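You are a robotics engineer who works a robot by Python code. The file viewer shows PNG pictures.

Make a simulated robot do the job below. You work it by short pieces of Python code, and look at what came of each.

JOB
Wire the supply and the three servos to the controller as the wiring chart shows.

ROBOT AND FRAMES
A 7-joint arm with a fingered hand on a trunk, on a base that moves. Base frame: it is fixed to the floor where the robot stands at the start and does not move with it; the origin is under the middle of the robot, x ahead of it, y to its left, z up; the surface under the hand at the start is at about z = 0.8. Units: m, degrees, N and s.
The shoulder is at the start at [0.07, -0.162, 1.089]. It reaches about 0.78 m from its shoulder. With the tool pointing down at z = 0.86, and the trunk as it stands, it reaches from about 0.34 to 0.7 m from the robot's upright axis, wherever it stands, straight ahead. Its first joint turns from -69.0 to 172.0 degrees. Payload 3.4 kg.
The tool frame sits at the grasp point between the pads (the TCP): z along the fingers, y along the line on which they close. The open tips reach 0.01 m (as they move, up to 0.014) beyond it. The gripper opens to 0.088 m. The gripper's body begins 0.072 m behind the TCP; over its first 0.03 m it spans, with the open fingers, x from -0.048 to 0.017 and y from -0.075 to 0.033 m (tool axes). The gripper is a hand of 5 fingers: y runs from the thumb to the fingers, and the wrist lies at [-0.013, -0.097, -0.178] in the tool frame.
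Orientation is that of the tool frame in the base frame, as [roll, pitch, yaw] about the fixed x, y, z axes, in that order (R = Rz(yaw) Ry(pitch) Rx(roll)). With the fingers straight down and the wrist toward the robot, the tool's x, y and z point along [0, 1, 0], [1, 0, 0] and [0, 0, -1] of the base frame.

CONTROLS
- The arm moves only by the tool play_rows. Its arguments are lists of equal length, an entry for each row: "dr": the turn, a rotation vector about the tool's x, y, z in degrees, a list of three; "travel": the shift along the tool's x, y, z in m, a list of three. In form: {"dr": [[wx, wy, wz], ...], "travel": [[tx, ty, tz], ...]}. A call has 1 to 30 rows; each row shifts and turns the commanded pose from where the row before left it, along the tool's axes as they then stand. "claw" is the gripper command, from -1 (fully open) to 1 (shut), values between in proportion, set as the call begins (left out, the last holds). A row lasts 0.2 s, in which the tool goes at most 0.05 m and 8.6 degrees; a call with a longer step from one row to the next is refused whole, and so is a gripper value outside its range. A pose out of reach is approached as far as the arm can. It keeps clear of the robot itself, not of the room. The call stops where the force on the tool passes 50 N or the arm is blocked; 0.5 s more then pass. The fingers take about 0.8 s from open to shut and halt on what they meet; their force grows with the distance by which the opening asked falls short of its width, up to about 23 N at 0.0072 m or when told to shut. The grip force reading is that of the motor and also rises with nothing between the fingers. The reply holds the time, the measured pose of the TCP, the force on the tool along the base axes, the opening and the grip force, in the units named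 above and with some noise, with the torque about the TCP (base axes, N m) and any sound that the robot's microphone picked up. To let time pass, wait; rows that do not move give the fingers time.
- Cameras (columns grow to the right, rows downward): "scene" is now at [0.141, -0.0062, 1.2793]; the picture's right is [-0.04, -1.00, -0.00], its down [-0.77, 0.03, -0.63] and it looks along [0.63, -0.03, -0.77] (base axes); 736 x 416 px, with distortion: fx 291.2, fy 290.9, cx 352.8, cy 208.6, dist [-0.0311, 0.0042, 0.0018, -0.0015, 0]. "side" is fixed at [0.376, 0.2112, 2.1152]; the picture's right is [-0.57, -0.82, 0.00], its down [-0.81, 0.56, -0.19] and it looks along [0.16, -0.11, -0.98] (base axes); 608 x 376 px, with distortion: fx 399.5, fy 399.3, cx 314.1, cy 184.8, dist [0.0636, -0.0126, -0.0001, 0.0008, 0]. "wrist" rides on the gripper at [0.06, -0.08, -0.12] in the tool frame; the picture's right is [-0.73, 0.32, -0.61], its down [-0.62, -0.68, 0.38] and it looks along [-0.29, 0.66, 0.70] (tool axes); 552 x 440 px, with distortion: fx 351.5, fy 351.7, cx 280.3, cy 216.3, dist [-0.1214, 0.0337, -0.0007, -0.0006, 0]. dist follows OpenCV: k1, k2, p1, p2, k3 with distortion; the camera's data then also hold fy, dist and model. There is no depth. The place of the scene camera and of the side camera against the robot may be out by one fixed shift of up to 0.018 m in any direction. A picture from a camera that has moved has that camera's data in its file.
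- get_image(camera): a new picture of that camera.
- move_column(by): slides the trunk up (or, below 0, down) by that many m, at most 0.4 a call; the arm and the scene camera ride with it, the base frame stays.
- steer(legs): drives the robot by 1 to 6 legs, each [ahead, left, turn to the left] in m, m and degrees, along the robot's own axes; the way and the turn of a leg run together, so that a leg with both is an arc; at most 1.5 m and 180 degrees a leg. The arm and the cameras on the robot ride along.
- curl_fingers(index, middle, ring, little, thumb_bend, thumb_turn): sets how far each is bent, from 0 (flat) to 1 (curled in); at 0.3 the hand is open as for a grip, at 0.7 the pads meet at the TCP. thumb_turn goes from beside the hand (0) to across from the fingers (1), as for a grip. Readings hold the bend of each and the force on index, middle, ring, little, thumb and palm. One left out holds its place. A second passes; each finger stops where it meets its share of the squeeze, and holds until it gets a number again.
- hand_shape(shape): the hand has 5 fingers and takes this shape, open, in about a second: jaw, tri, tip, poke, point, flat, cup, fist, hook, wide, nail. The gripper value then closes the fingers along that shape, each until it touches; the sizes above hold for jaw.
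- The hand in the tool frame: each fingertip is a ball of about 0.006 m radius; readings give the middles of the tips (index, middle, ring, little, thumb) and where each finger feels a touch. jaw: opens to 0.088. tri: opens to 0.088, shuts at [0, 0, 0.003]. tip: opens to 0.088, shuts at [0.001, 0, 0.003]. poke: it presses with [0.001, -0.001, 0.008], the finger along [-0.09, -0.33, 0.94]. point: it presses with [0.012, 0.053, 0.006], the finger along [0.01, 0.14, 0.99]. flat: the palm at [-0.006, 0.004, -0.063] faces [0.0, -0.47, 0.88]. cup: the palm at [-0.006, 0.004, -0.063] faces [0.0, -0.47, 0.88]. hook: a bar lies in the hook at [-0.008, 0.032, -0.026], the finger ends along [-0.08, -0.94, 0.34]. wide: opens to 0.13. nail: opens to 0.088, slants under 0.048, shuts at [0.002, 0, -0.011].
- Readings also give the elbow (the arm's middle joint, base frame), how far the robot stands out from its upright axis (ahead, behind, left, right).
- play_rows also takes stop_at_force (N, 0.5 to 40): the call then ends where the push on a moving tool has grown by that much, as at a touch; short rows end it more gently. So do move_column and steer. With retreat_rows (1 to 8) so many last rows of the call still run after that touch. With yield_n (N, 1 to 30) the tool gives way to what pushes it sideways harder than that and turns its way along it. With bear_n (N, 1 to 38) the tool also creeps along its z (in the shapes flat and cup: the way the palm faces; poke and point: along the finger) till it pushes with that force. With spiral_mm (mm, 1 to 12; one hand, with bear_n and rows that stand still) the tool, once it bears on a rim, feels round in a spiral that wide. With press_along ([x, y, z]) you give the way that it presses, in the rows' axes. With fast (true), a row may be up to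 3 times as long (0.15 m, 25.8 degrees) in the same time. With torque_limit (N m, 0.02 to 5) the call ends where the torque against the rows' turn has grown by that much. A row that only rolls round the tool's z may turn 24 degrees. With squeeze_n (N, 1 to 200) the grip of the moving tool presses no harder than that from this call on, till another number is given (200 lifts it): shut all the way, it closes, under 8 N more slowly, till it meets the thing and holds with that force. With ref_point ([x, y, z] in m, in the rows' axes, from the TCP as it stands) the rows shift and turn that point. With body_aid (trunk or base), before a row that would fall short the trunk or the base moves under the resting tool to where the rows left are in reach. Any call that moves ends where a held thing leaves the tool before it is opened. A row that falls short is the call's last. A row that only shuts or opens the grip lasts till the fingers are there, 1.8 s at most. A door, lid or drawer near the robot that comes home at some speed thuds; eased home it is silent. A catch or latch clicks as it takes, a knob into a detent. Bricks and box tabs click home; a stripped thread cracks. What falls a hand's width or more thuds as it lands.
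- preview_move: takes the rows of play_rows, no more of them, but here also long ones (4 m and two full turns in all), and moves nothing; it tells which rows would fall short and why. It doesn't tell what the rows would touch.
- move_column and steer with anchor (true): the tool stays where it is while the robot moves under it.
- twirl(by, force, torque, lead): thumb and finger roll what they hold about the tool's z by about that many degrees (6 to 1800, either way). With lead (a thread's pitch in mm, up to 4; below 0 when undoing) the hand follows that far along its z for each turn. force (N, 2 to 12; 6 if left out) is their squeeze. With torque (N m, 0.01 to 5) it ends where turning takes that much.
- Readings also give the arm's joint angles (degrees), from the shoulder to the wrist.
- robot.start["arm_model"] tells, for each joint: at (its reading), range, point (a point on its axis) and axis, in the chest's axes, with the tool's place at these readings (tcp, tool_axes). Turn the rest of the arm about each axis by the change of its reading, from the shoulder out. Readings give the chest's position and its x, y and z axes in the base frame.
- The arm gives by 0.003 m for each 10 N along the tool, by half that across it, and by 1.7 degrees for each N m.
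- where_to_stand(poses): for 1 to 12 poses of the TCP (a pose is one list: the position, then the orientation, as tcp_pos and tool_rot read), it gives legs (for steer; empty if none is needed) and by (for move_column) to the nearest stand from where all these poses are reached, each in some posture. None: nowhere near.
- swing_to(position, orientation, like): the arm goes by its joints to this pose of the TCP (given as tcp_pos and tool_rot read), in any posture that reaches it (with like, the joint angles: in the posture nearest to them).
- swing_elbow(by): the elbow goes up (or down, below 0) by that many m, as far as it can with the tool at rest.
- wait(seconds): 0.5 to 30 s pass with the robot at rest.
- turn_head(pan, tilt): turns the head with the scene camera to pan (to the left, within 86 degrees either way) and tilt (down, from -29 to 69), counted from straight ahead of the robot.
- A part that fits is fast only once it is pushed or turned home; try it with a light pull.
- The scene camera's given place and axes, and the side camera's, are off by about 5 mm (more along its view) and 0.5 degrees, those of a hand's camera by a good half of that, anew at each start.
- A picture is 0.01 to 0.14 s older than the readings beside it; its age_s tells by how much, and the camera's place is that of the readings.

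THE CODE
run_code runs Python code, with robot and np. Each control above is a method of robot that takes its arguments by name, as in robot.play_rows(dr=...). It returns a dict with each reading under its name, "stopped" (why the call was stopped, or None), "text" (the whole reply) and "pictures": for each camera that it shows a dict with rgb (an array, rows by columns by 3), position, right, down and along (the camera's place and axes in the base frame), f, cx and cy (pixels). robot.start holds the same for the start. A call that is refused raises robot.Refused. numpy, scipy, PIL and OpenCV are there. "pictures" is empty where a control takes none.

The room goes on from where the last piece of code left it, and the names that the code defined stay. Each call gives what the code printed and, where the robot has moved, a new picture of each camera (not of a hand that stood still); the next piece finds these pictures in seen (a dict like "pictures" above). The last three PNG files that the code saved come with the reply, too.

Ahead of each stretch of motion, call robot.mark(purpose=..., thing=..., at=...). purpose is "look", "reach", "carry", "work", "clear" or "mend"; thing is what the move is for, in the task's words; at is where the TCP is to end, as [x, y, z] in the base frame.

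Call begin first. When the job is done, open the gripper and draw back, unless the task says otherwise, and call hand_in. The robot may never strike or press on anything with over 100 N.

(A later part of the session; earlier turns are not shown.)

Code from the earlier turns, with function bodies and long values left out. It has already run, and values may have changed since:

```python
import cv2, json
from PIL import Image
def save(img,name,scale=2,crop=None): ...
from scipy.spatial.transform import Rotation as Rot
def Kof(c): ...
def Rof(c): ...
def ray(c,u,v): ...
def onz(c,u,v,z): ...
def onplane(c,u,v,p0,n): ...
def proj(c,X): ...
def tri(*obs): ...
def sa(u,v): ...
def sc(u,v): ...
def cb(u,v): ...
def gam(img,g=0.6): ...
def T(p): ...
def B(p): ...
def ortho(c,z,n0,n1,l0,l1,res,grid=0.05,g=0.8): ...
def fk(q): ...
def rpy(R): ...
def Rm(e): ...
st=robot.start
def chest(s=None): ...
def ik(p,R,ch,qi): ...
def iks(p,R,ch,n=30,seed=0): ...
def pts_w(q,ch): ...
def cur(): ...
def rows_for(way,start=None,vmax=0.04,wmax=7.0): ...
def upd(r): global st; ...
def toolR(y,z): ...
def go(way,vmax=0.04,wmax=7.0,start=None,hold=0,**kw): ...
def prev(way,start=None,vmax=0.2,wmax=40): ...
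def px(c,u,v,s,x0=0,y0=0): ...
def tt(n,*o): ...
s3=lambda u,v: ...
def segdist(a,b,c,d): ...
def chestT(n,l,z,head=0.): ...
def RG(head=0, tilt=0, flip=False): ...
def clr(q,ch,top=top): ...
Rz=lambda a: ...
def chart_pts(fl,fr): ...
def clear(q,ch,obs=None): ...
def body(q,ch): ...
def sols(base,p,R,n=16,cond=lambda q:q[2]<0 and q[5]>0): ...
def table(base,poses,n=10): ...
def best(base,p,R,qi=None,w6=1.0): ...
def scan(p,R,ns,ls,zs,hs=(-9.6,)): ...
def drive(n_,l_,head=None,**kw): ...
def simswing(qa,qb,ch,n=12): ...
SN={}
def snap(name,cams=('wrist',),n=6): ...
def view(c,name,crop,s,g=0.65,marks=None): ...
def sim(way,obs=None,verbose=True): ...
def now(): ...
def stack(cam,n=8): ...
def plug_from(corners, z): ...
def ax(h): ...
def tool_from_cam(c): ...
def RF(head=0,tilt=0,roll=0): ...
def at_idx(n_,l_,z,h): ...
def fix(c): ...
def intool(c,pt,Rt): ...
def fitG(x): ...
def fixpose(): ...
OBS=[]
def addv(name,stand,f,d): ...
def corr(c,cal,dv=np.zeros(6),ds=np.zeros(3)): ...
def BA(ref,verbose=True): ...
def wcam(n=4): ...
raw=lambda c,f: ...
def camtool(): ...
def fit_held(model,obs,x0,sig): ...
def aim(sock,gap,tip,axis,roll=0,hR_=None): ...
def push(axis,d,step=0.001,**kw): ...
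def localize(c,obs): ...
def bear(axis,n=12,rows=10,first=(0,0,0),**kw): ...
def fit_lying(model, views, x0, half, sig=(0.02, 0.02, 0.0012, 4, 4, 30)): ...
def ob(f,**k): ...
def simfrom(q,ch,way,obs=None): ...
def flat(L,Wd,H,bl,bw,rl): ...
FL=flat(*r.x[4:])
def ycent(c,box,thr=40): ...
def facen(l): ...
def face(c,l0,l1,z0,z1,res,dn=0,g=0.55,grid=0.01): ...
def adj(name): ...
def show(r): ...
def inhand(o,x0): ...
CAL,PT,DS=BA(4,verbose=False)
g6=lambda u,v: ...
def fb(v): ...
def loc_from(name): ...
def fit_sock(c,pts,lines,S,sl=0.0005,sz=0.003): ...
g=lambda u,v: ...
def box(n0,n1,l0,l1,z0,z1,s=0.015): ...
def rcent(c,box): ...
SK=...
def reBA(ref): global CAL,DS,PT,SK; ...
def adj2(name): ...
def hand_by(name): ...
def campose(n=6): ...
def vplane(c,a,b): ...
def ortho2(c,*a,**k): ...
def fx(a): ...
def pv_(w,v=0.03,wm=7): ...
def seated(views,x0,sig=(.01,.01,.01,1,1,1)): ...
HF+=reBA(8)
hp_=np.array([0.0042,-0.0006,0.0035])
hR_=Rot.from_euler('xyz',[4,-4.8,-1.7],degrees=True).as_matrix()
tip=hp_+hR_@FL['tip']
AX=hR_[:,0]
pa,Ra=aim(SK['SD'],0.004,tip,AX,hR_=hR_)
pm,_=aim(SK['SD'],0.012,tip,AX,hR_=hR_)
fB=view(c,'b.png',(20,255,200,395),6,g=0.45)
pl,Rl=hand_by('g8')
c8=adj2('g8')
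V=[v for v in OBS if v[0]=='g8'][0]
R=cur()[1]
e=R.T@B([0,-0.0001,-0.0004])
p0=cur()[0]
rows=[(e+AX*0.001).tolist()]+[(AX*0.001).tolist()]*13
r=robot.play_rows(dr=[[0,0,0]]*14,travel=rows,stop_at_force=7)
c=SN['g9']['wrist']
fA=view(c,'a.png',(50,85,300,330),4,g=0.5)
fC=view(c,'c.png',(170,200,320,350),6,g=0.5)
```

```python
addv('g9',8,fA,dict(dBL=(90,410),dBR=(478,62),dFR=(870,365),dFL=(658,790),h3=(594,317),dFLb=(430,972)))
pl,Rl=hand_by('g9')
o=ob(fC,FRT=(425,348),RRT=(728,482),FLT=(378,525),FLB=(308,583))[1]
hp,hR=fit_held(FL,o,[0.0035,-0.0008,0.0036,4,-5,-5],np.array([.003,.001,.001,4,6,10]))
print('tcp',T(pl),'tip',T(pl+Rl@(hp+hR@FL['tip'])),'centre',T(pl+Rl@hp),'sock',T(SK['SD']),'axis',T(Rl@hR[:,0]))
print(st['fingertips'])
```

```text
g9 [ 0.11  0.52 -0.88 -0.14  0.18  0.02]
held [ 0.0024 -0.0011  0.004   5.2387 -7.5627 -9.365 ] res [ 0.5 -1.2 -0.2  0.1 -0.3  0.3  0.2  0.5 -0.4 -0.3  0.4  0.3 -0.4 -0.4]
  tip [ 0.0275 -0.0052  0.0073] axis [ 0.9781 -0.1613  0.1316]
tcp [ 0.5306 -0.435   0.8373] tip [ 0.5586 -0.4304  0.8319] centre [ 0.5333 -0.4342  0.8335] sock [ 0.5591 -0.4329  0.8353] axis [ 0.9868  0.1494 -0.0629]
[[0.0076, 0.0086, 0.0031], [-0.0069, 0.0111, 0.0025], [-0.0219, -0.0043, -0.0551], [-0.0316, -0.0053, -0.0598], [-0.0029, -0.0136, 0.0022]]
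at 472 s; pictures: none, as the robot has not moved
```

```python
print(list(SN.keys()))
for k,v in SN.items():
    if 'wrist' in v:
        c=corr(v['wrist'],CAL);pc=T(c['position']);uv=proj(c,SK['SD'])[0];d=SK['SD']-c['position']
        print(k,pc.round(3),uv.round(0),'front' if pc[0]<0.555 else '',round(float(np.linalg.norm(d)),3),round(float(np.degrees(np.arcsin(T(d)[0]/np.linalg.norm(d)))),1), list(v.keys()))
```

```text
['top', 'blk_pre', 'blk_pre2', 'blk_dn', 'blk_g', 'blk_up', 'blk_c1', 'blk_c2', 'blk_c3', 'blk_c4', 'blk_r', 'blk_r2', 'blk_r3', 'blk_n', 'blk_n2', 'blk_G', 'blk_G2', 'blk_h', 'blk_l', 'blk_l2', 'blk_rel', 'blk_v1', 'blk_v2', 'sup_a', 'sup_b', 'F_a', 'F_b', 'v6_a', 'blk_done', 'y0', 'y1', 'y2', 'y3', 'y4', 'y5', 'y6', 'y7', 'y8', 'y9', 'r0', 'r1', 'r2', 'r3', 'r4', 'r5', 'r6', 'r7', 'r8', 'r9', 'r10', 'g0', 'g1', 'g2', 'g3', 'g4', 'g5', 'g6', 'g7', 'g8', 'g9']
top [0.533 0.034 1.281] [374. 417.] front 0.646 2.3 ['wrist', 'scene', 'st']
blk_pre [ 0.504 -0.408  1.139] [-114.  373.] front 0.309 10.2 ['wrist', 'scene', 'st']
blk_pre2 [ 0.46  -0.461  0.981] [-94145.  49606.] front 0.178 33.8 ['wrist', 'st']
blk_dn [ 0.455 -0.464  0.93 ] [1680387. -906835.] front 0.144 46.3 ['wrist', 'st']
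blk_g [ 0.459 -0.46   0.93 ] [ 8079160. -4142415.] front 0.14 45.6 ['wrist', 'st']
blk_up [ 0.546 -0.398  1.223] [118. 281.] front 0.389 2.0 ['wrist', 'scene', 'side', 'st']
blk_c1 [0.593 0.026 1.226] [419.   9.]  0.603 -3.3 ['wrist', 'st']
blk_c2 [0.592 0.127 1.227] [447. -28.]  0.684 -2.7 ['wrist', 'scene', 'side', 'st']
blk_c3 [0.518 0.114 0.959] [440.  90.] front 0.563 4.2 ['wrist', 'scene', 'st']
blk_c4 [ 0.554 -0.055  0.948] [250. -84.] front 0.394 0.7 ['wrist', 'scene', 'st']
blk_r [ 0.565 -0.179  0.995] [-11515.  -5526.]  0.3 -1.1 ['wrist', 'scene', 'st']
blk_r2 [ 0.598 -0.193  0.946] [-3022. -2537.]  0.267 -8.4 ['wrist', 'st']
blk_n [0.556 0.102 0.974] [ 195. -159.]  0.553 0.3 ['wrist', 'st']
blk_n2 [0.568 0.097 0.971] [323. -37.]  0.547 -1.0 ['wrist', 'st']
blk_G [ 0.527 -0.183  0.969] [775014. 110282.] front 0.285 6.5 ['wrist', 'st']
blk_G2 [ 0.533 -0.156  0.941] [45346578.  7726692.] front 0.298 5.0 ['wrist', 'st']
blk_h [ 0.465 -0.202  1.164] [-4753.  8569.] front 0.413 13.2 ['wrist', 'scene', 'side', 'st']
blk_l [0.428 0.02  0.948] [-10017. -69057.] front 0.485 15.6 ['wrist', 'scene', 'side', 'st']
blk_l2 [0.512 0.097 0.955] [ 548. -394.] front 0.545 4.9 ['wrist', 'scene', 'side', 'st']
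blk_rel [0.511 0.103 0.927] [ 501. -405.] front 0.546 5.1 ['wrist', 'st']
blk_v1 [0.594 0.079 0.993] [1396.  196.]  0.537 -3.7 ['wrist', 'st']
blk_v2 [0.653 0.263 0.964] [414.  52.]  0.713 -7.6 ['wrist', 'st']
sup_a [0.536 0.154 0.97 ] [356. -18.] front 0.602 2.2 ['wrist', 'st']
sup_b [0.569 0.147 0.971] [356. -21.]  0.595 -1.0 ['wrist', 'st']
F_a [0.584 0.082 0.989] [242. -93.]  0.538 -2.7 ['wrist', 'scene', 'st']
F_b [0.607 0.01  0.961] [ -62. -415.]  0.463 -6.0 ['wrist', 'st']
v6_a [0.577 0.075 0.956] [363.  -3.]  0.523 -2.0 ['wrist', 'st']
blk_done [0.534 0.038 1.045] [267.  12.] front 0.517 2.8 ['wrist', 'scene', 'st']
y0 [ 0.637 -0.194  1.106] [332. 331.]  0.369 -12.2 ['wrist', 'st']
y1 [ 0.664 -0.215  0.975] [502. 606.]  0.279 -22.2 ['wrist', 'st']
y2 [ 0.452 -0.28   1.299] [217. 371.] front 0.5 12.4 ['wrist', 'st']
y3 [ 0.525 -0.018  1.019] [394.  91.] front 0.455 4.3 ['wrist', 'st']
y4 [ 0.565 -0.034  0.963] [323.  12.]  0.419 -0.9 ['wrist', 'st']
y5 [ 0.581 -0.055  1.014] [294.  46.]  0.418 -3.1 ['wrist', 'st']
y6 [ 0.587 -0.327  0.97 ] [ 16. 120.]  0.174 -9.2 ['wrist', 'st']
y7 [ 0.563 -0.194  0.966] [290.  74.]  0.272 -0.9 ['wrist', 'st']
y8 [ 0.59  -0.195  0.963] [301.  83.]  0.271 -6.5 ['wrist', 'st']
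y9 [ 0.574 -0.194  1.046] [214. 120.]  0.319 -2.7 ['wrist', 'st']
r0 [0.314 0.205 1.27 ] [-6804. 21553.] front 0.81 17.6 ['wrist', 'st']
r1 [0.301 0.225 0.992] [  3460. -21464.] front 0.724 20.9 ['wrist', 'st']
r2 [ 0.47  -0.359  1.321] [151. 394.] front 0.5 10.2 ['wrist', 'st']
r3 [ 0.561 -0.106  0.964] [325.  23.]  0.351 -0.3 ['wrist', 'st']
r4 [ 0.579 -0.099  0.961] [329.  46.]  0.357 -3.2 ['wrist', 'st']
r5 [ 0.578 -0.102  0.959] [326.  42.]  0.353 -3.0 ['wrist', 'st']
r6 [ 0.58  -0.128  1.025] [257.  71.]  0.359 -3.4 ['wrist', 'st']
r7 [ 0.594 -0.445  0.971] [156. 387.]  0.141 -14.6 ['wrist', 'st']
r8 [ 0.559 -0.275  0.961] [248. 124.]  0.202 0.2 ['wrist', 'st']
r9 [ 0.572 -0.273  0.962] [265. 140.]  0.205 -3.7 ['wrist', 'st']
r10 [ 0.56  -0.272  1.053] [222. 181.]  0.271 -0.3 ['wrist', 'scene', 'side', 'st']
g0 [ 0.542 -0.059  1.167] [365. 171.] front 0.5 1.9 ['wrist', 'st']
g1 [0.548 0.007 0.97 ] [326.  30.] front 0.46 1.4 ['wrist', 'st']
g2 [0.57  0.006 0.956] [329.  29.]  0.456 -1.3 ['wrist', 'st']
g3 [0.58  0.007 0.954] [337.  35.]  0.456 -2.6 ['wrist', 'st']
g4 [0.584 0.007 0.955] [338.  38.]  0.456 -3.1 ['wrist', 'st']
g5 [ 0.581 -0.034  1.043] [316.  39.]  0.45 -2.8 ['wrist', 'st']
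g6 [ 0.577 -0.446  0.996] [114. 381.]  0.162 -6.5 ['wrist', 'st']
g7 [ 0.561 -0.35   0.969] [152. 240.]  0.157 -0.7 ['wrist', 'st']
g8 [ 0.576 -0.349  0.957] [200. 251.]  0.148 -6.5 ['wrist', 'st']
g9 [ 0.58  -0.35   0.956] [208. 257.]  0.148 -8.2 ['wrist', 'st']
at 472 s; pictures: none, as the robot has not moved
```

```python
def rect(c,n0=0.559,l0=-0.23,l1=-0.48,z0=0.80,z1=0.88,res=0.00025,g=0.45):
    L,Zz=np.meshgrid(np.arange(l0,l1,-res),np.arange(z1,z0,-res));Nn=n0+(-0.433-L)*0.0136
    P=B(np.stack([Nn,L,Zz],-1).reshape(-1,3));uv=proj(c,P).astype(np.float32).reshape(L.shape+(2,))
    return cv2.remap(gam(c['rgb'],g),uv[...,0],uv[...,1],cv2.INTER_CUBIC)
ims=[]
for k,v in SN.items():
    if 'scene' in v:
        c=fix(v['scene']);print(k,T(c['position']).round(2),proj(c,SK['SD']).round(0))
        im=rect(c).copy();cv2.putText(im,k,(5,20),0,0.7,(255,255,0),2);ims.append(im)
n=len(ims);print(n)
for j in range(3):
    s=ims[j*5:(j+1)*5]
    if s: Image.fromarray(np.vstack(s)).save('r%d.png'%j)
```

```text
top [0.28 0.07 1.58] [[566. 330.]]
blk_pre [0.25 0.05 1.56] [[515. 200.]]
blk_up [0.25 0.05 1.55] [[517. 198.]]
blk_c2 [0.25 0.15 1.57] [[548. 198.]]
blk_c3 [0.25 0.15 1.56] [[549. 197.]]
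blk_c4 [0.25 0.15 1.55] [[551. 195.]]
blk_r [0.25 0.15 1.54] [[552. 194.]]
blk_r3 [0.25 0.15 1.54] [[552. 194.]]
blk_h [0.25 0.15 1.54] [[554. 193.]]
blk_l [0.25 0.15 1.54] [[554. 193.]]
blk_l2 [0.25 0.15 1.54] [[554. 193.]]
F_a [0.27 0.28 1.54] [[601. 197.]]
blk_done [0.27 0.28 1.54] [[601. 197.]]
r10 [0.26 0.02 1.54] [[508. 201.]]
14
at 472 s; pictures: r0.png, r1.png, r2.png
```

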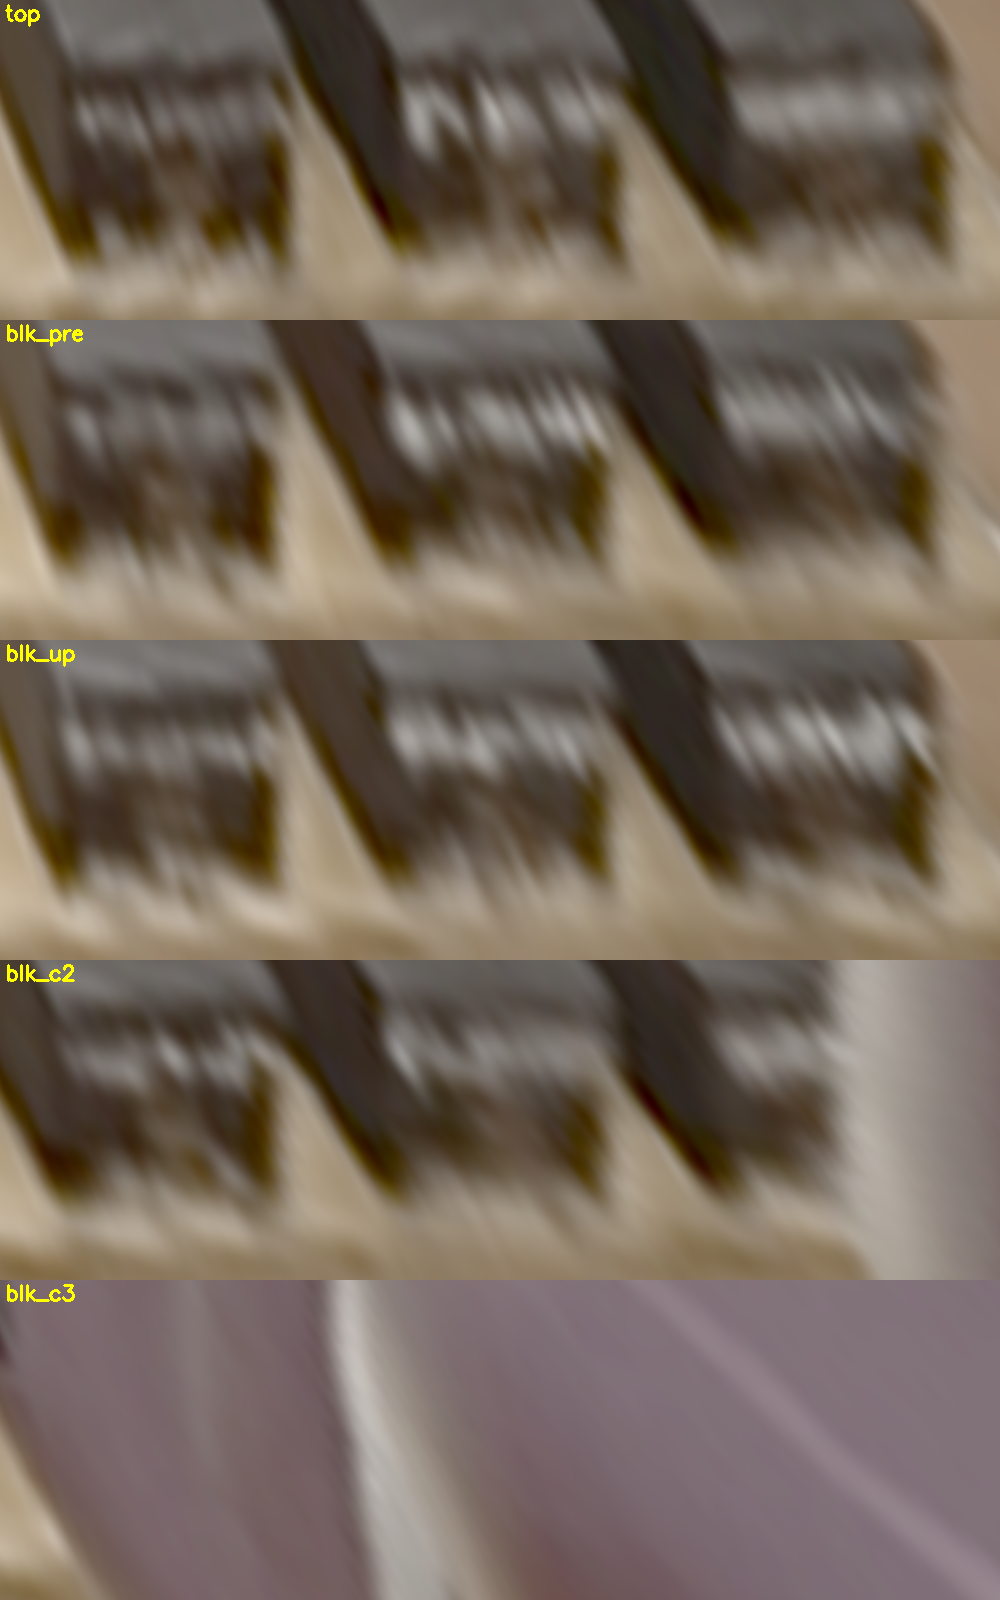

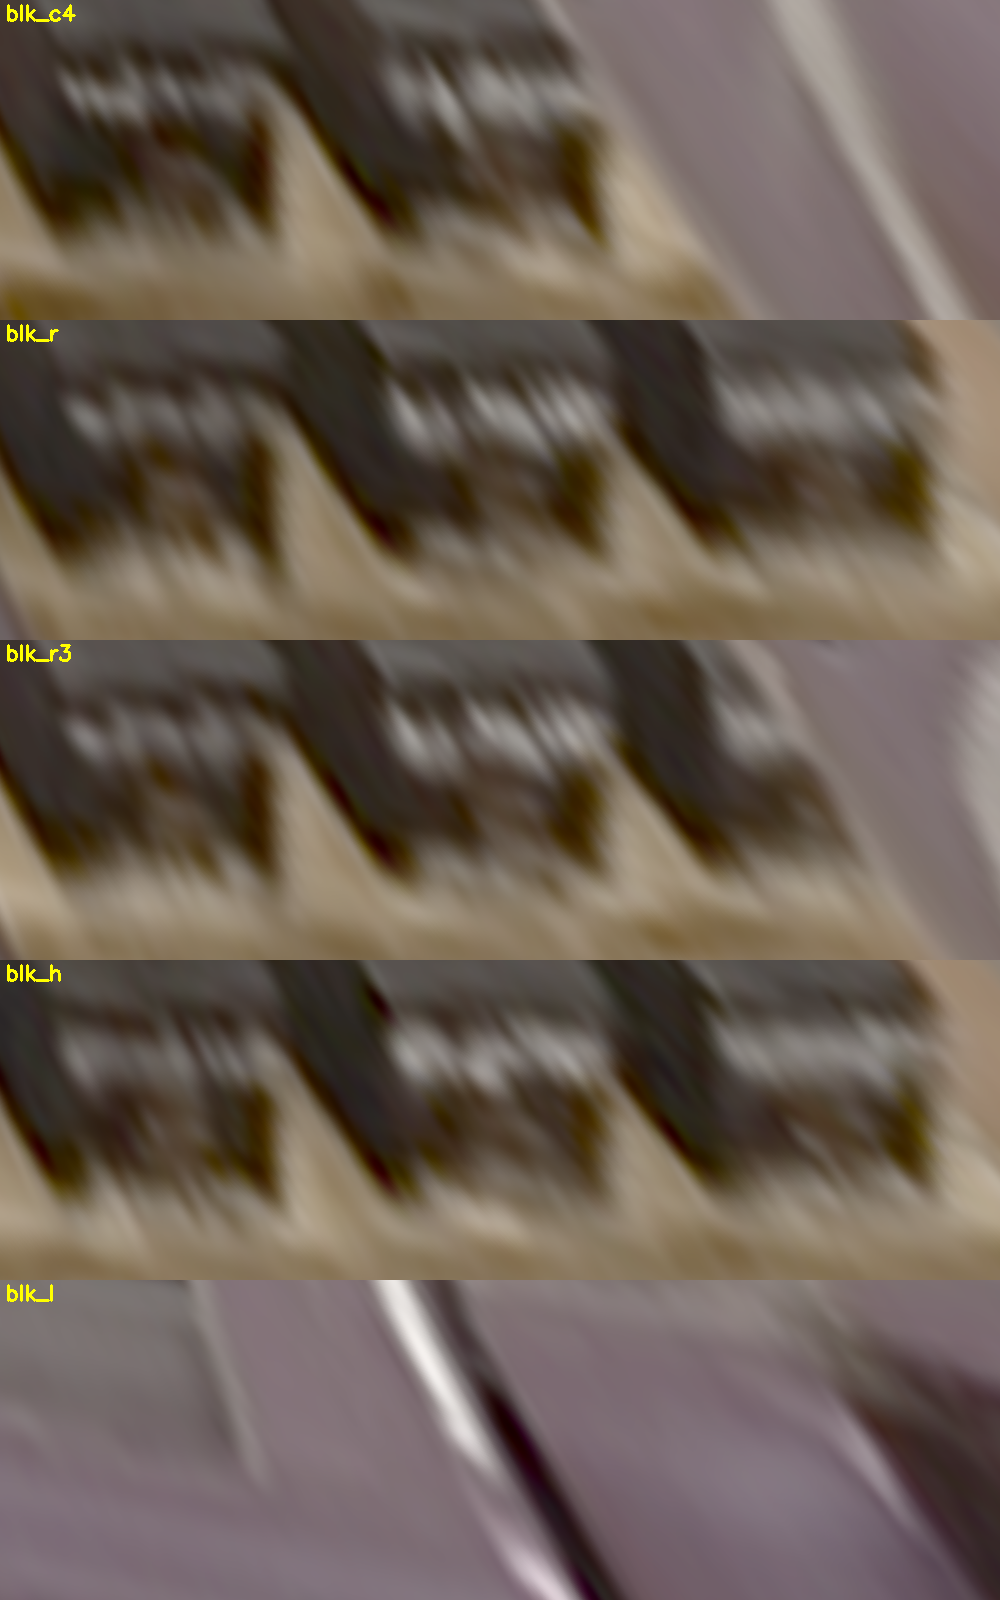

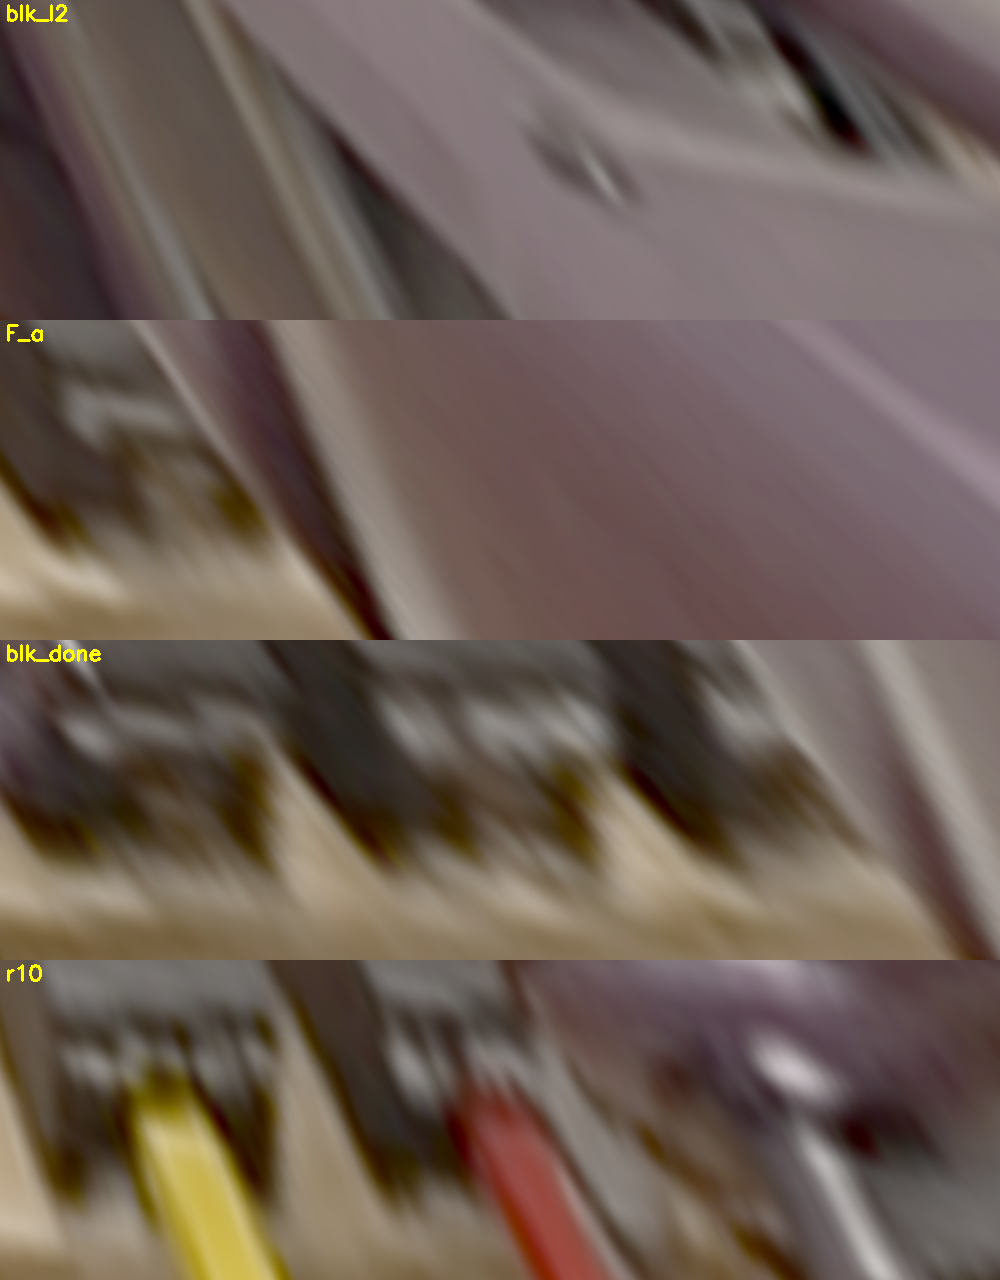

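```python
fA=view(SN['g2']['wrist'],'a.png',(280,30,360,120),11,g=0.55)
fB=view(SN['g7']['wrist'],'b.png',(0,330,130,440),8,g=0.55)
fC=view(SN['r10']['wrist'],'c.png',(0,60,330,440),3,g=0.55)
```

```text
at 472 s; pictures: a.png, b.png, c.png
```

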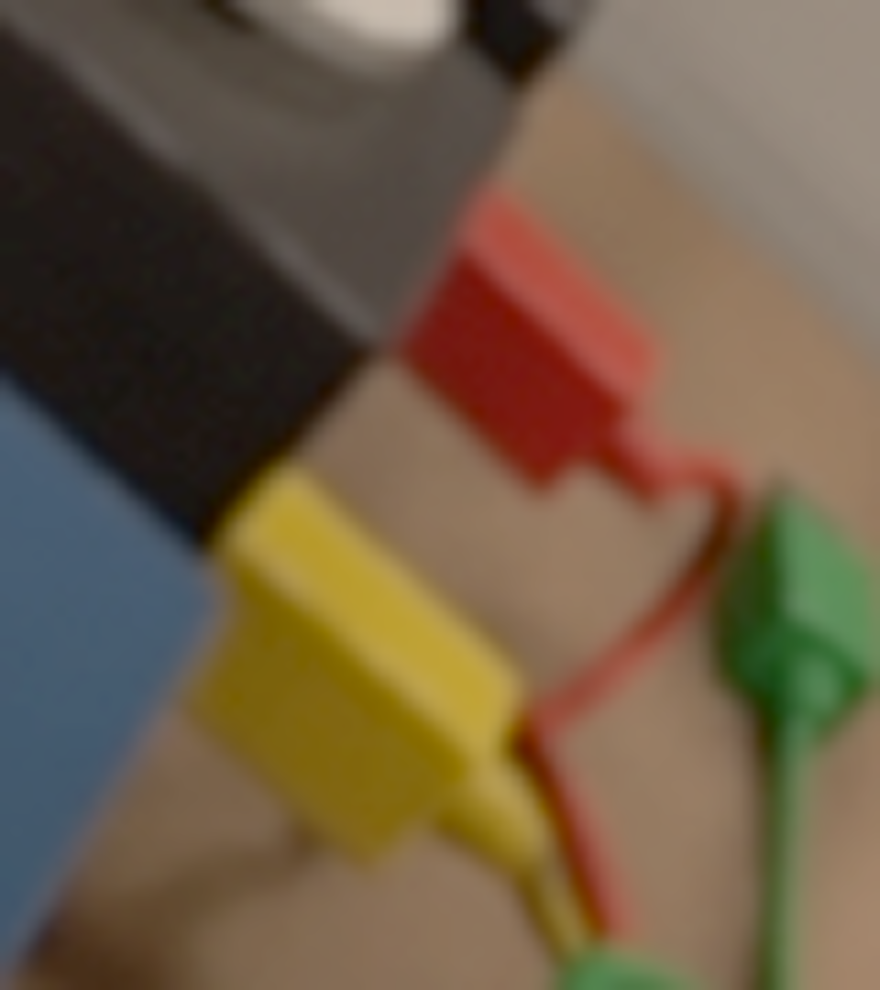

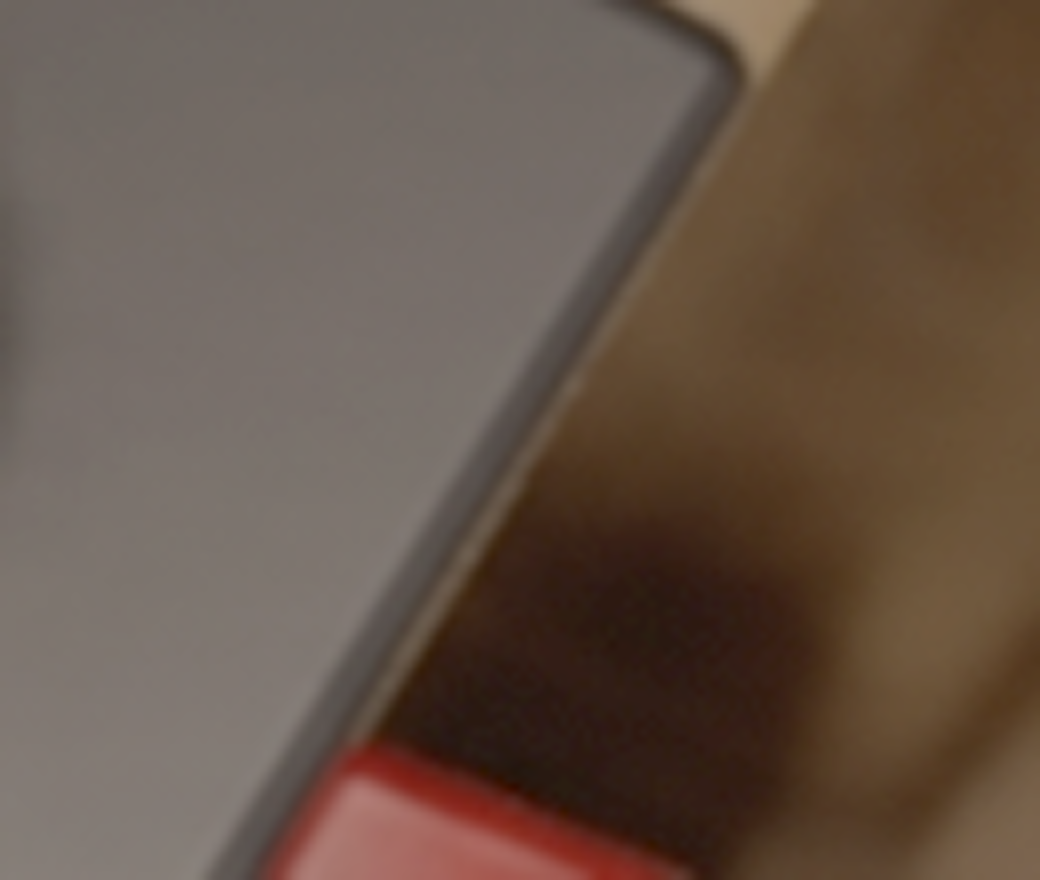

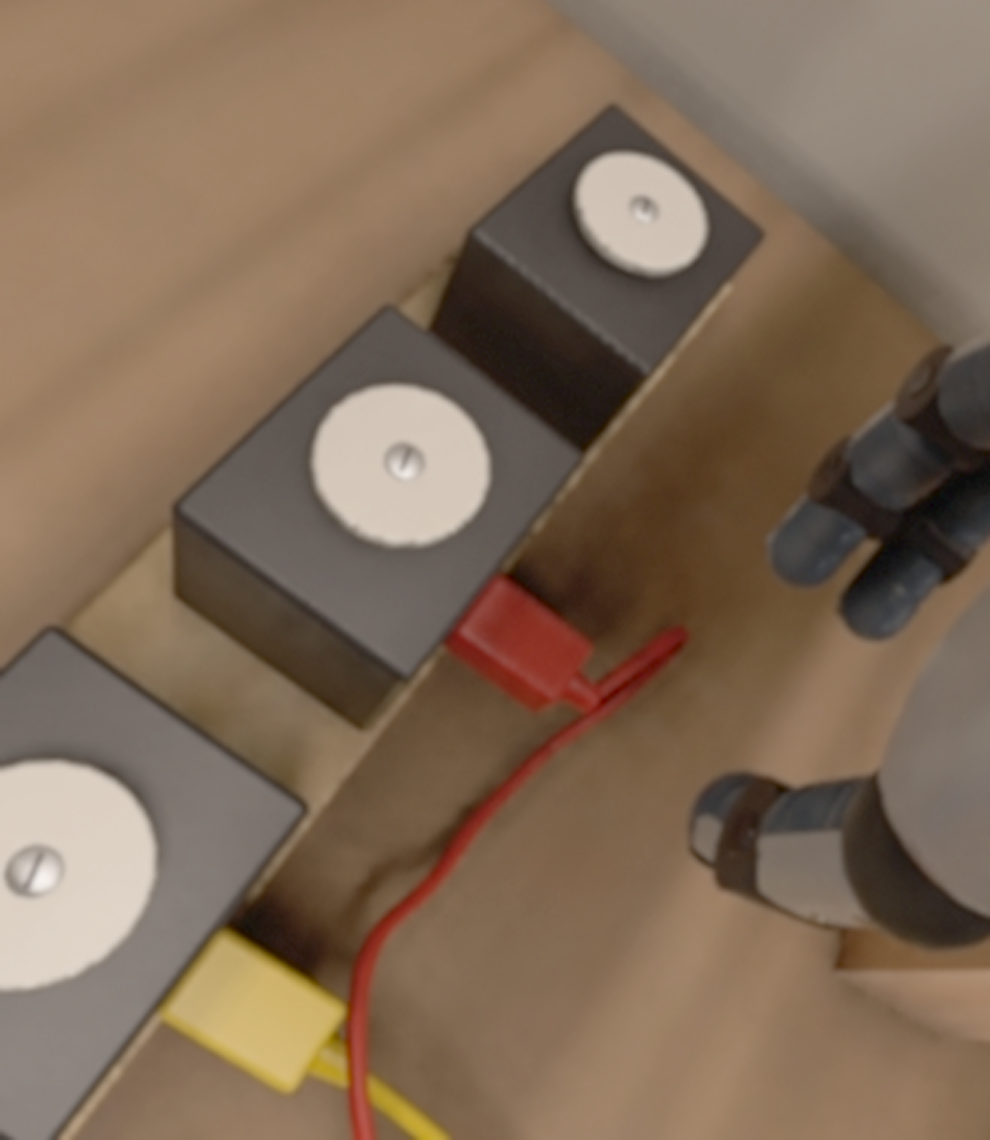

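```python
r_g2=ob(fA,RRT=(662,355),RLT=(622,412),RLB=(545,497))[1]
y_g2=ob(fA,RRT=(528,695),RLT=(472,772),RLB=(372,868),FRT=(290,462),FLT=(222,548),FLB=(185,705))[1]
r_g7=ob(fB,FRT=(355,735))[1]
addv('r10',6,fC,dict(dBL=(471,231),dBR=(613,102),dFR=(765,235),dFL=(648,372),h3=(644,209),bBL=(175,507),bBR=(389,304),bFR=(584,455),bFL=(408,677),bFLb=(364,728),h2=(405,461),aBR=(51,625),aFR=(308,807),h1=(35,870)))
r_10=ob(fC,FRT=(500,575),RRT=(595,648),RLT=(556,695),RLB=(535,711),FLB=(445,645))[1]
y_10=ob(fC,FRT=(227,927),RRT=(348,1010),RLT=(288,1095),FLT=(160,1012))[1]
HF+=reBA(8)
cg2,cg7,cr10=adj2('g2'),adj2('g7'),adj2('r10')
xr=seated([(cg2,r_g2),(cr10,r_10)],[0.546,-0.351,0.8353,0,0,HF],(.01,.01,.01,.3,.3,.3))
xr=seated([(cg2,r_g2),(cr10,r_10),(cg7,r_g7)],[0.546,-0.351,0.8353,0,0,HF],(.01,.01,.01,.3,.3,.3))
xy=seated([(cg2,y_g2),(cr10,y_10)],[0.546,-0.27,0.8353,0,0,HF],(.01,.01,.01,.3,.3,.3))
for a,h in (('a','h1'),('b','h2'),('d','h3')): print(a,T((PT[a+'FL']+PT[a+'FR'])/2).round(4),T((PT[a+'BL']+PT[a+'BR'])/2).round(4),T(PT[h]).round(4))
for n in ('r9','y8','g7','g8','g9'):
    pl,Rl=hand_by(n);print(n,T(pl).round(4),T(np.array(SN[n]['st']['tcp_pos'])).round(4))
```

```text
shift [ 0.0005 -0.0003  0.    ] 0.02584383509011259 {'s2': array([ 0.5547, -0.0798,  0.835 ]), 's5': array([ 0.5563, -0.1792,  0.8351]), 'SB': array([ 0.5588, -0.3513,  0.8352]), 'SD': array([ 0.5597, -0.4332,  0.8353])}
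g2 [ 0.37  0.87  0.17  0.01 -0.05  0.07]
g7 [ 0.89 -0.79 -1.    0.01 -0.12 -0.17]
r10 [ 0.27  0.11  0.51  0.02 -0.04 -0.04]
seated [ 0.5449 -0.3527  0.8328  0.0559  0.0036  0.7109] res [-0.9  0.2  0.6 -0.1 -0.   0.3 -0.6 -0.9 -0.  -1.2 -0.2  2.4  1.7  0.5 -0.7 -1. ]
seated [ 0.5447 -0.352   0.8335 -0.0441  0.1264  0.8534] res [-0.4  0.   1.1 -0.2  0.4  0.1 -0.7 -0.3 -0.  -0.6 -0.2  3.2  1.6  1.2 -1.  -0.3 -0.4 -1.6]
seated [ 0.5432 -0.2698  0.8338 -0.1269 -0.2656  0.5557] res [-0.8 -0.   1.1  0.3  1.2  0.8 -2.2  0.4 -0.2 -0.8 -5.5 -5.2 -0.2  1.3  1.3  0.4  2.2  0.3  0.7  0.9]
a [ 0.558  -0.2699  0.8652] [ 0.606  -0.2693  0.8651] [ 0.5821 -0.2696  0.8741]
b [ 0.5591 -0.3516  0.8654] [ 0.6069 -0.3509  0.8655] [ 0.5831 -0.3513  0.8743]
d [ 0.56   -0.4331  0.8654] [ 0.6081 -0.4329  0.8653] [ 0.5842 -0.4328  0.8745]
r9 [-1.16 -0.68  0.06 -0.05  0.02  0.09]
r9 [ 0.5237 -0.3518  0.8377] [ 0.5243 -0.3525  0.8385]
y8 [ 0.05  0.01 -0.17 -0.06  0.12 -0.01]
y8 [ 0.5363 -0.2702  0.8383] [ 0.5357 -0.271   0.8392]
g7 [ 0.89 -0.79 -1.    0.01 -0.12 -0.17]
g7 [ 0.5092 -0.4344  0.8501] [ 0.5086 -0.4354  0.8493]
g8 [-1.22  0.49  0.58  0.06  0.04  0.02]
g8 [ 0.5253 -0.4341  0.8388] [ 0.5276 -0.433   0.8399]
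g9 [ 0.49  0.17 -0.78 -0.13  0.06  0.  ]
g9 [ 0.5312 -0.4352  0.8373] [ 0.5314 -0.4349  0.8376]
at 472 s; pictures: none, as the robot has not moved
```

```python
robot.mark(purpose='mend',thing='green lead into WRIST servo',at=(cur()[0]-B(ax(HF))*0.005).tolist())
r=robot.play_rows(dr=[[0,0,0]]*3,travel=[(-AX*0.002).tolist()]*3);upd(r);print(r['fingertips'],r['touch'])
snap('g10');c=SN['g10']['wrist']
fA=view(c,'a.png',(20,85,280,330),4,g=0.5)
fC=view(c,'c.png',(170,200,320,350),6,g=0.45)
```

```text
t 473.0 stop None | tcpT [ 0.528  -0.4356  0.8379] rot [175.9, -5.0, -9.8] F [ 0.6  0.1 -0.5] w 0.0109 ff [8.4, 4.0, 0.1, 0.0, 12.4, 0.1] q [54.5, 59.4, -127.1, 81.4, -144.9, 59.9, -9.3] elbT [ 0.429 -0.379  1.254]
[[0.0077, 0.0103, 0.0035], [-0.0082, 0.0088, 0.0016], [-0.0219, -0.0043, -0.0551], [-0.0316, -0.0053, -0.0598], [0.0023, -0.0123, 0.0021]] [[0.0066, 0.0072, 0.0045], [-0.0069, 0.0062, 0.0027], None, None, [0.002, -0.0097, 0.0018]]
at 473 s; pictures: scene, wrist, side, a.png, c.png
```

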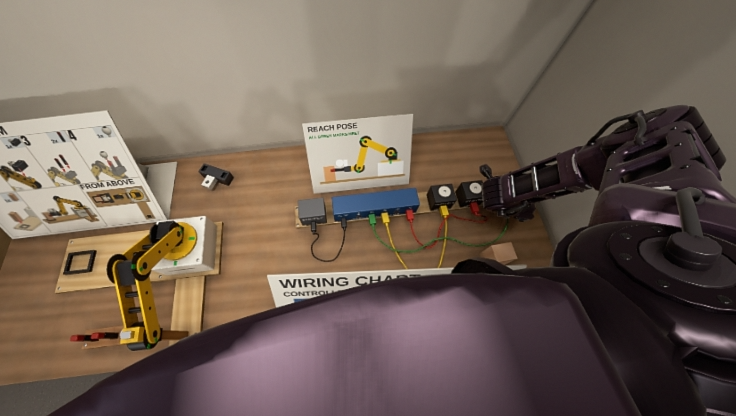

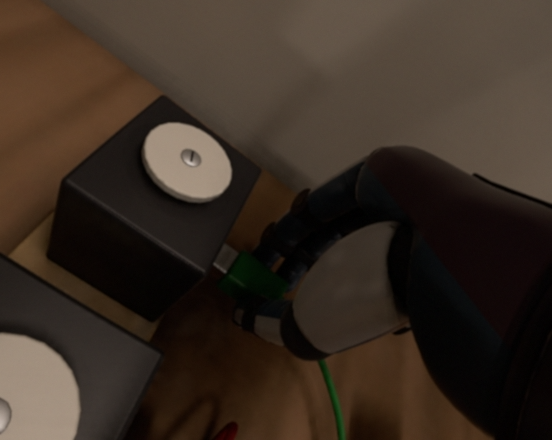

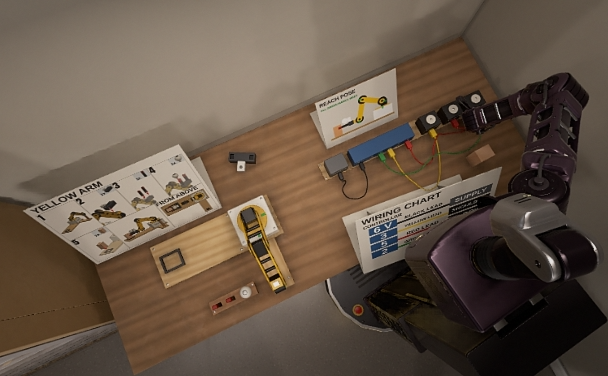

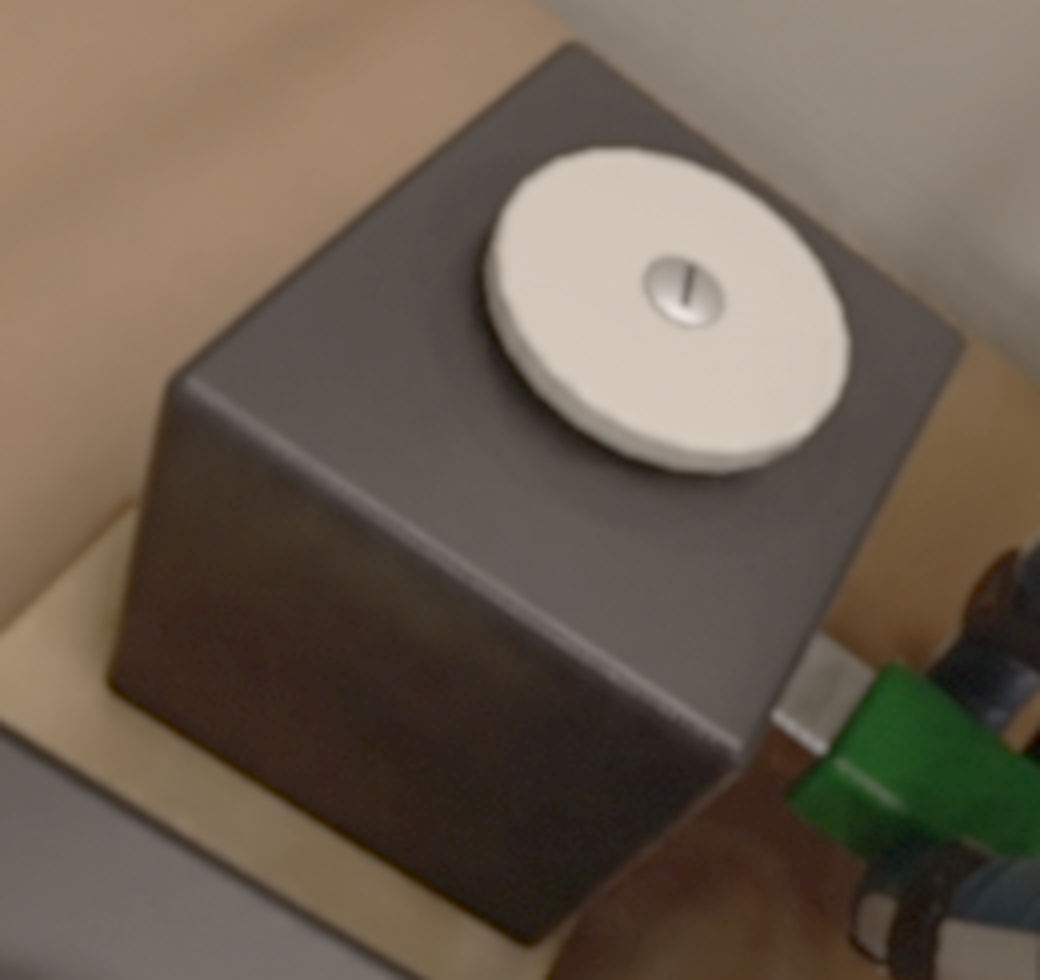

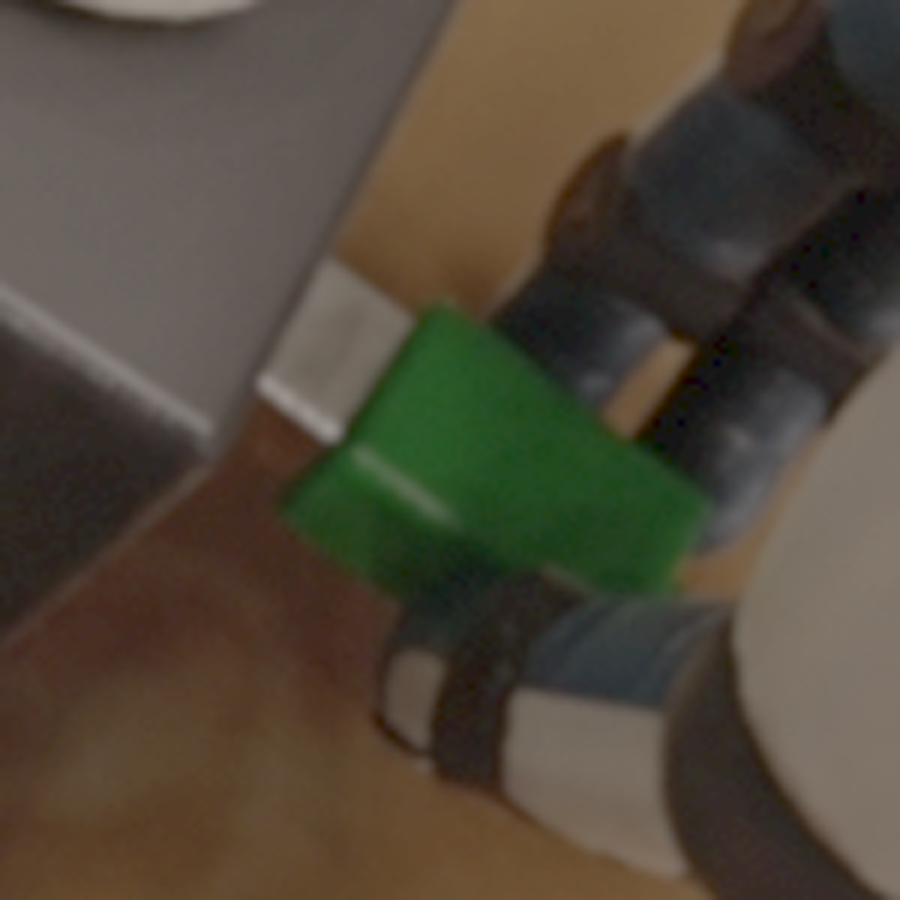

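```python
addv('g10',8,fA,dict(dBL=(173,378),dBR=(573,38),dFR=(970,341),dFL=(742,757),h3=(684,288),dFLb=(528,948)))
pl,Rl=hand_by('g10')
o=ob(fC,FRT=(438,296),RRT=(710,505),FLT=(345,445),FLB=(278,508))[1]
hp,hR=fit_held(FL,o,[0.004,-0.0008,0.0036,4,-5,0],np.array([.003,.001,.001,4,6,10]))
print('tcp',T(pl),'tip',T(pl+Rl@(hp+hR@FL['tip'])),'centre',T(pl+Rl@hp),'sock',T(SK['SD']),'axis',T(Rl@hR[:,0]))
r=robot.wait(seconds=1);upd(r);print(r['text'])
```

```text
g10 [-0.26  0.13 -0.25  0.01 -0.02  0.02]
held [ 0.0051 -0.0008  0.0038  4.6295 -7.0205  4.4944] res [ 0.3 -0.3  0.2 -0.1  0.1  0.1 -0.5  0.2  0.4  0.   0.2  0.2 -0.3  0.4]
  tip [0.0305 0.0012 0.007 ] axis [0.9895 0.0778 0.1222]
tcp [ 0.528  -0.4346  0.8371] tip [ 0.559  -0.4364  0.8329] centre [ 0.5334 -0.4341  0.8337] sock [ 0.5597 -0.4332  0.8353] axis [ 0.9957 -0.0875 -0.0292]
t 474.0 stop None | tcpT [ 0.5275 -0.4357  0.8379] rot [175.9, -5.0, -9.8] F [-0.4 -0.2  0.5] w 0.0101 ff [7.2, 5.2, 0.0, 0.0, 12.3, 0.0] q [54.4, 59.4, -127.1, 81.4, -144.9, 59.9, -9.3] elbT [ 0.429 -0.379  1.254]
clock: 474.0
tcp_pos: [0.4471, -0.5179, 0.8379]
tool_rot: [175.9, -5.0, -9.8]
wrist_force: [-0.4, -0.1, 0.5]
mean force: [-0.01, 0.1, -0.45]
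wrist_torque: [0.01, 0.0, -0.02]
width: 0.0101
finger_force: 14.2
shape: tri
bend: [0.66, 0.66, 1.0, 1.0, 0.64, 1.0]
finger forces: [7.2, 5.2, 0.0, 0.0, 12.3, 0.0]
fingertips: [[0.0063, 0.0102, 0.0027], [-0.0067, 0.0108, 0.0031], [-0.0219, -0.0043, -0.0551], [-0.0316, -0.0053, -0.0598], [0.0001, -0.013, 0.0033]]
touch: [[0.0073, 0.007, 0.0032], [-0.0067, 0.0068, 0.0028], -, -, [-0.0002, -0.0087, 0.0014]]
joint angles: [54.4, 59.4, -127.1, 81.4, -144.9, 59.9, -9.3]
elbow: [0.3594, -0.4455, 1.2543]
trunk travel left (down, up): [-0.856, 0.084]
robot x, y, heading: [0.1576, -0.0279, -1.0]
stands out: [0.378, 0.261, 0.261, 0.527]
chest position: [0.159, -0.0312, 1.3692]
chest axes: [[0.9999, -0.0118, -0.0002], [0.0118, 0.9999, 0.0023], [0.0002, -0.0023, 1.0]]
head pan, tilt: [-15.0, 66.0]
at 474 s; pictures: scene, wrist, side
```

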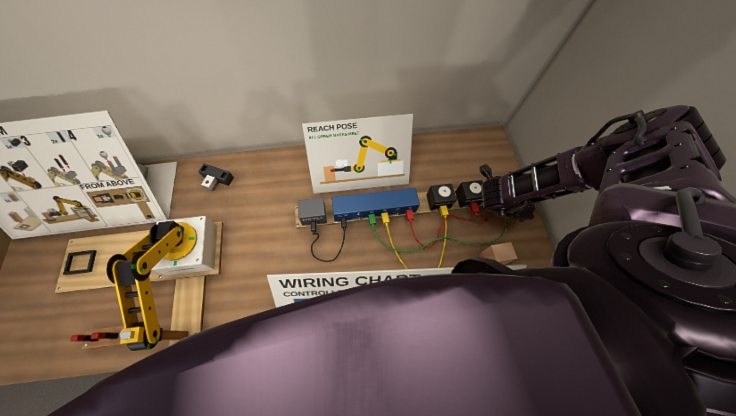

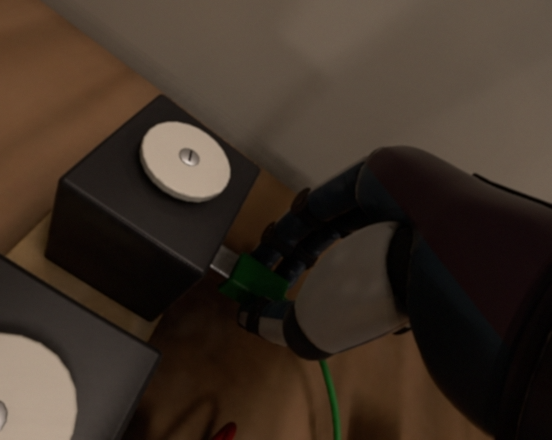

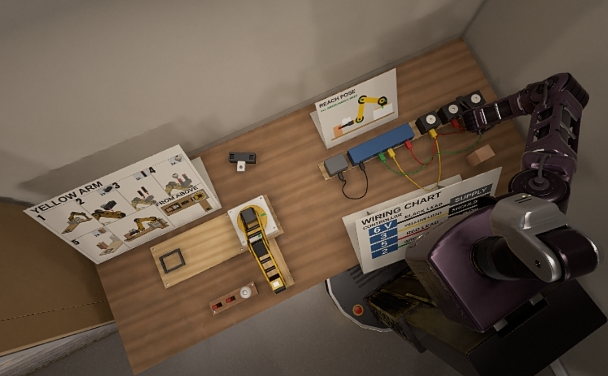

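```python
snap('g11',n=8);c=SN['g11']['wrist']
fA=view(c,'a.png',(20,85,280,330),4,g=0.5)
fC=view(c,'c.png',(170,200,320,350),6,g=0.45)
```

```text
at 474 s; pictures: a.png, c.png
```

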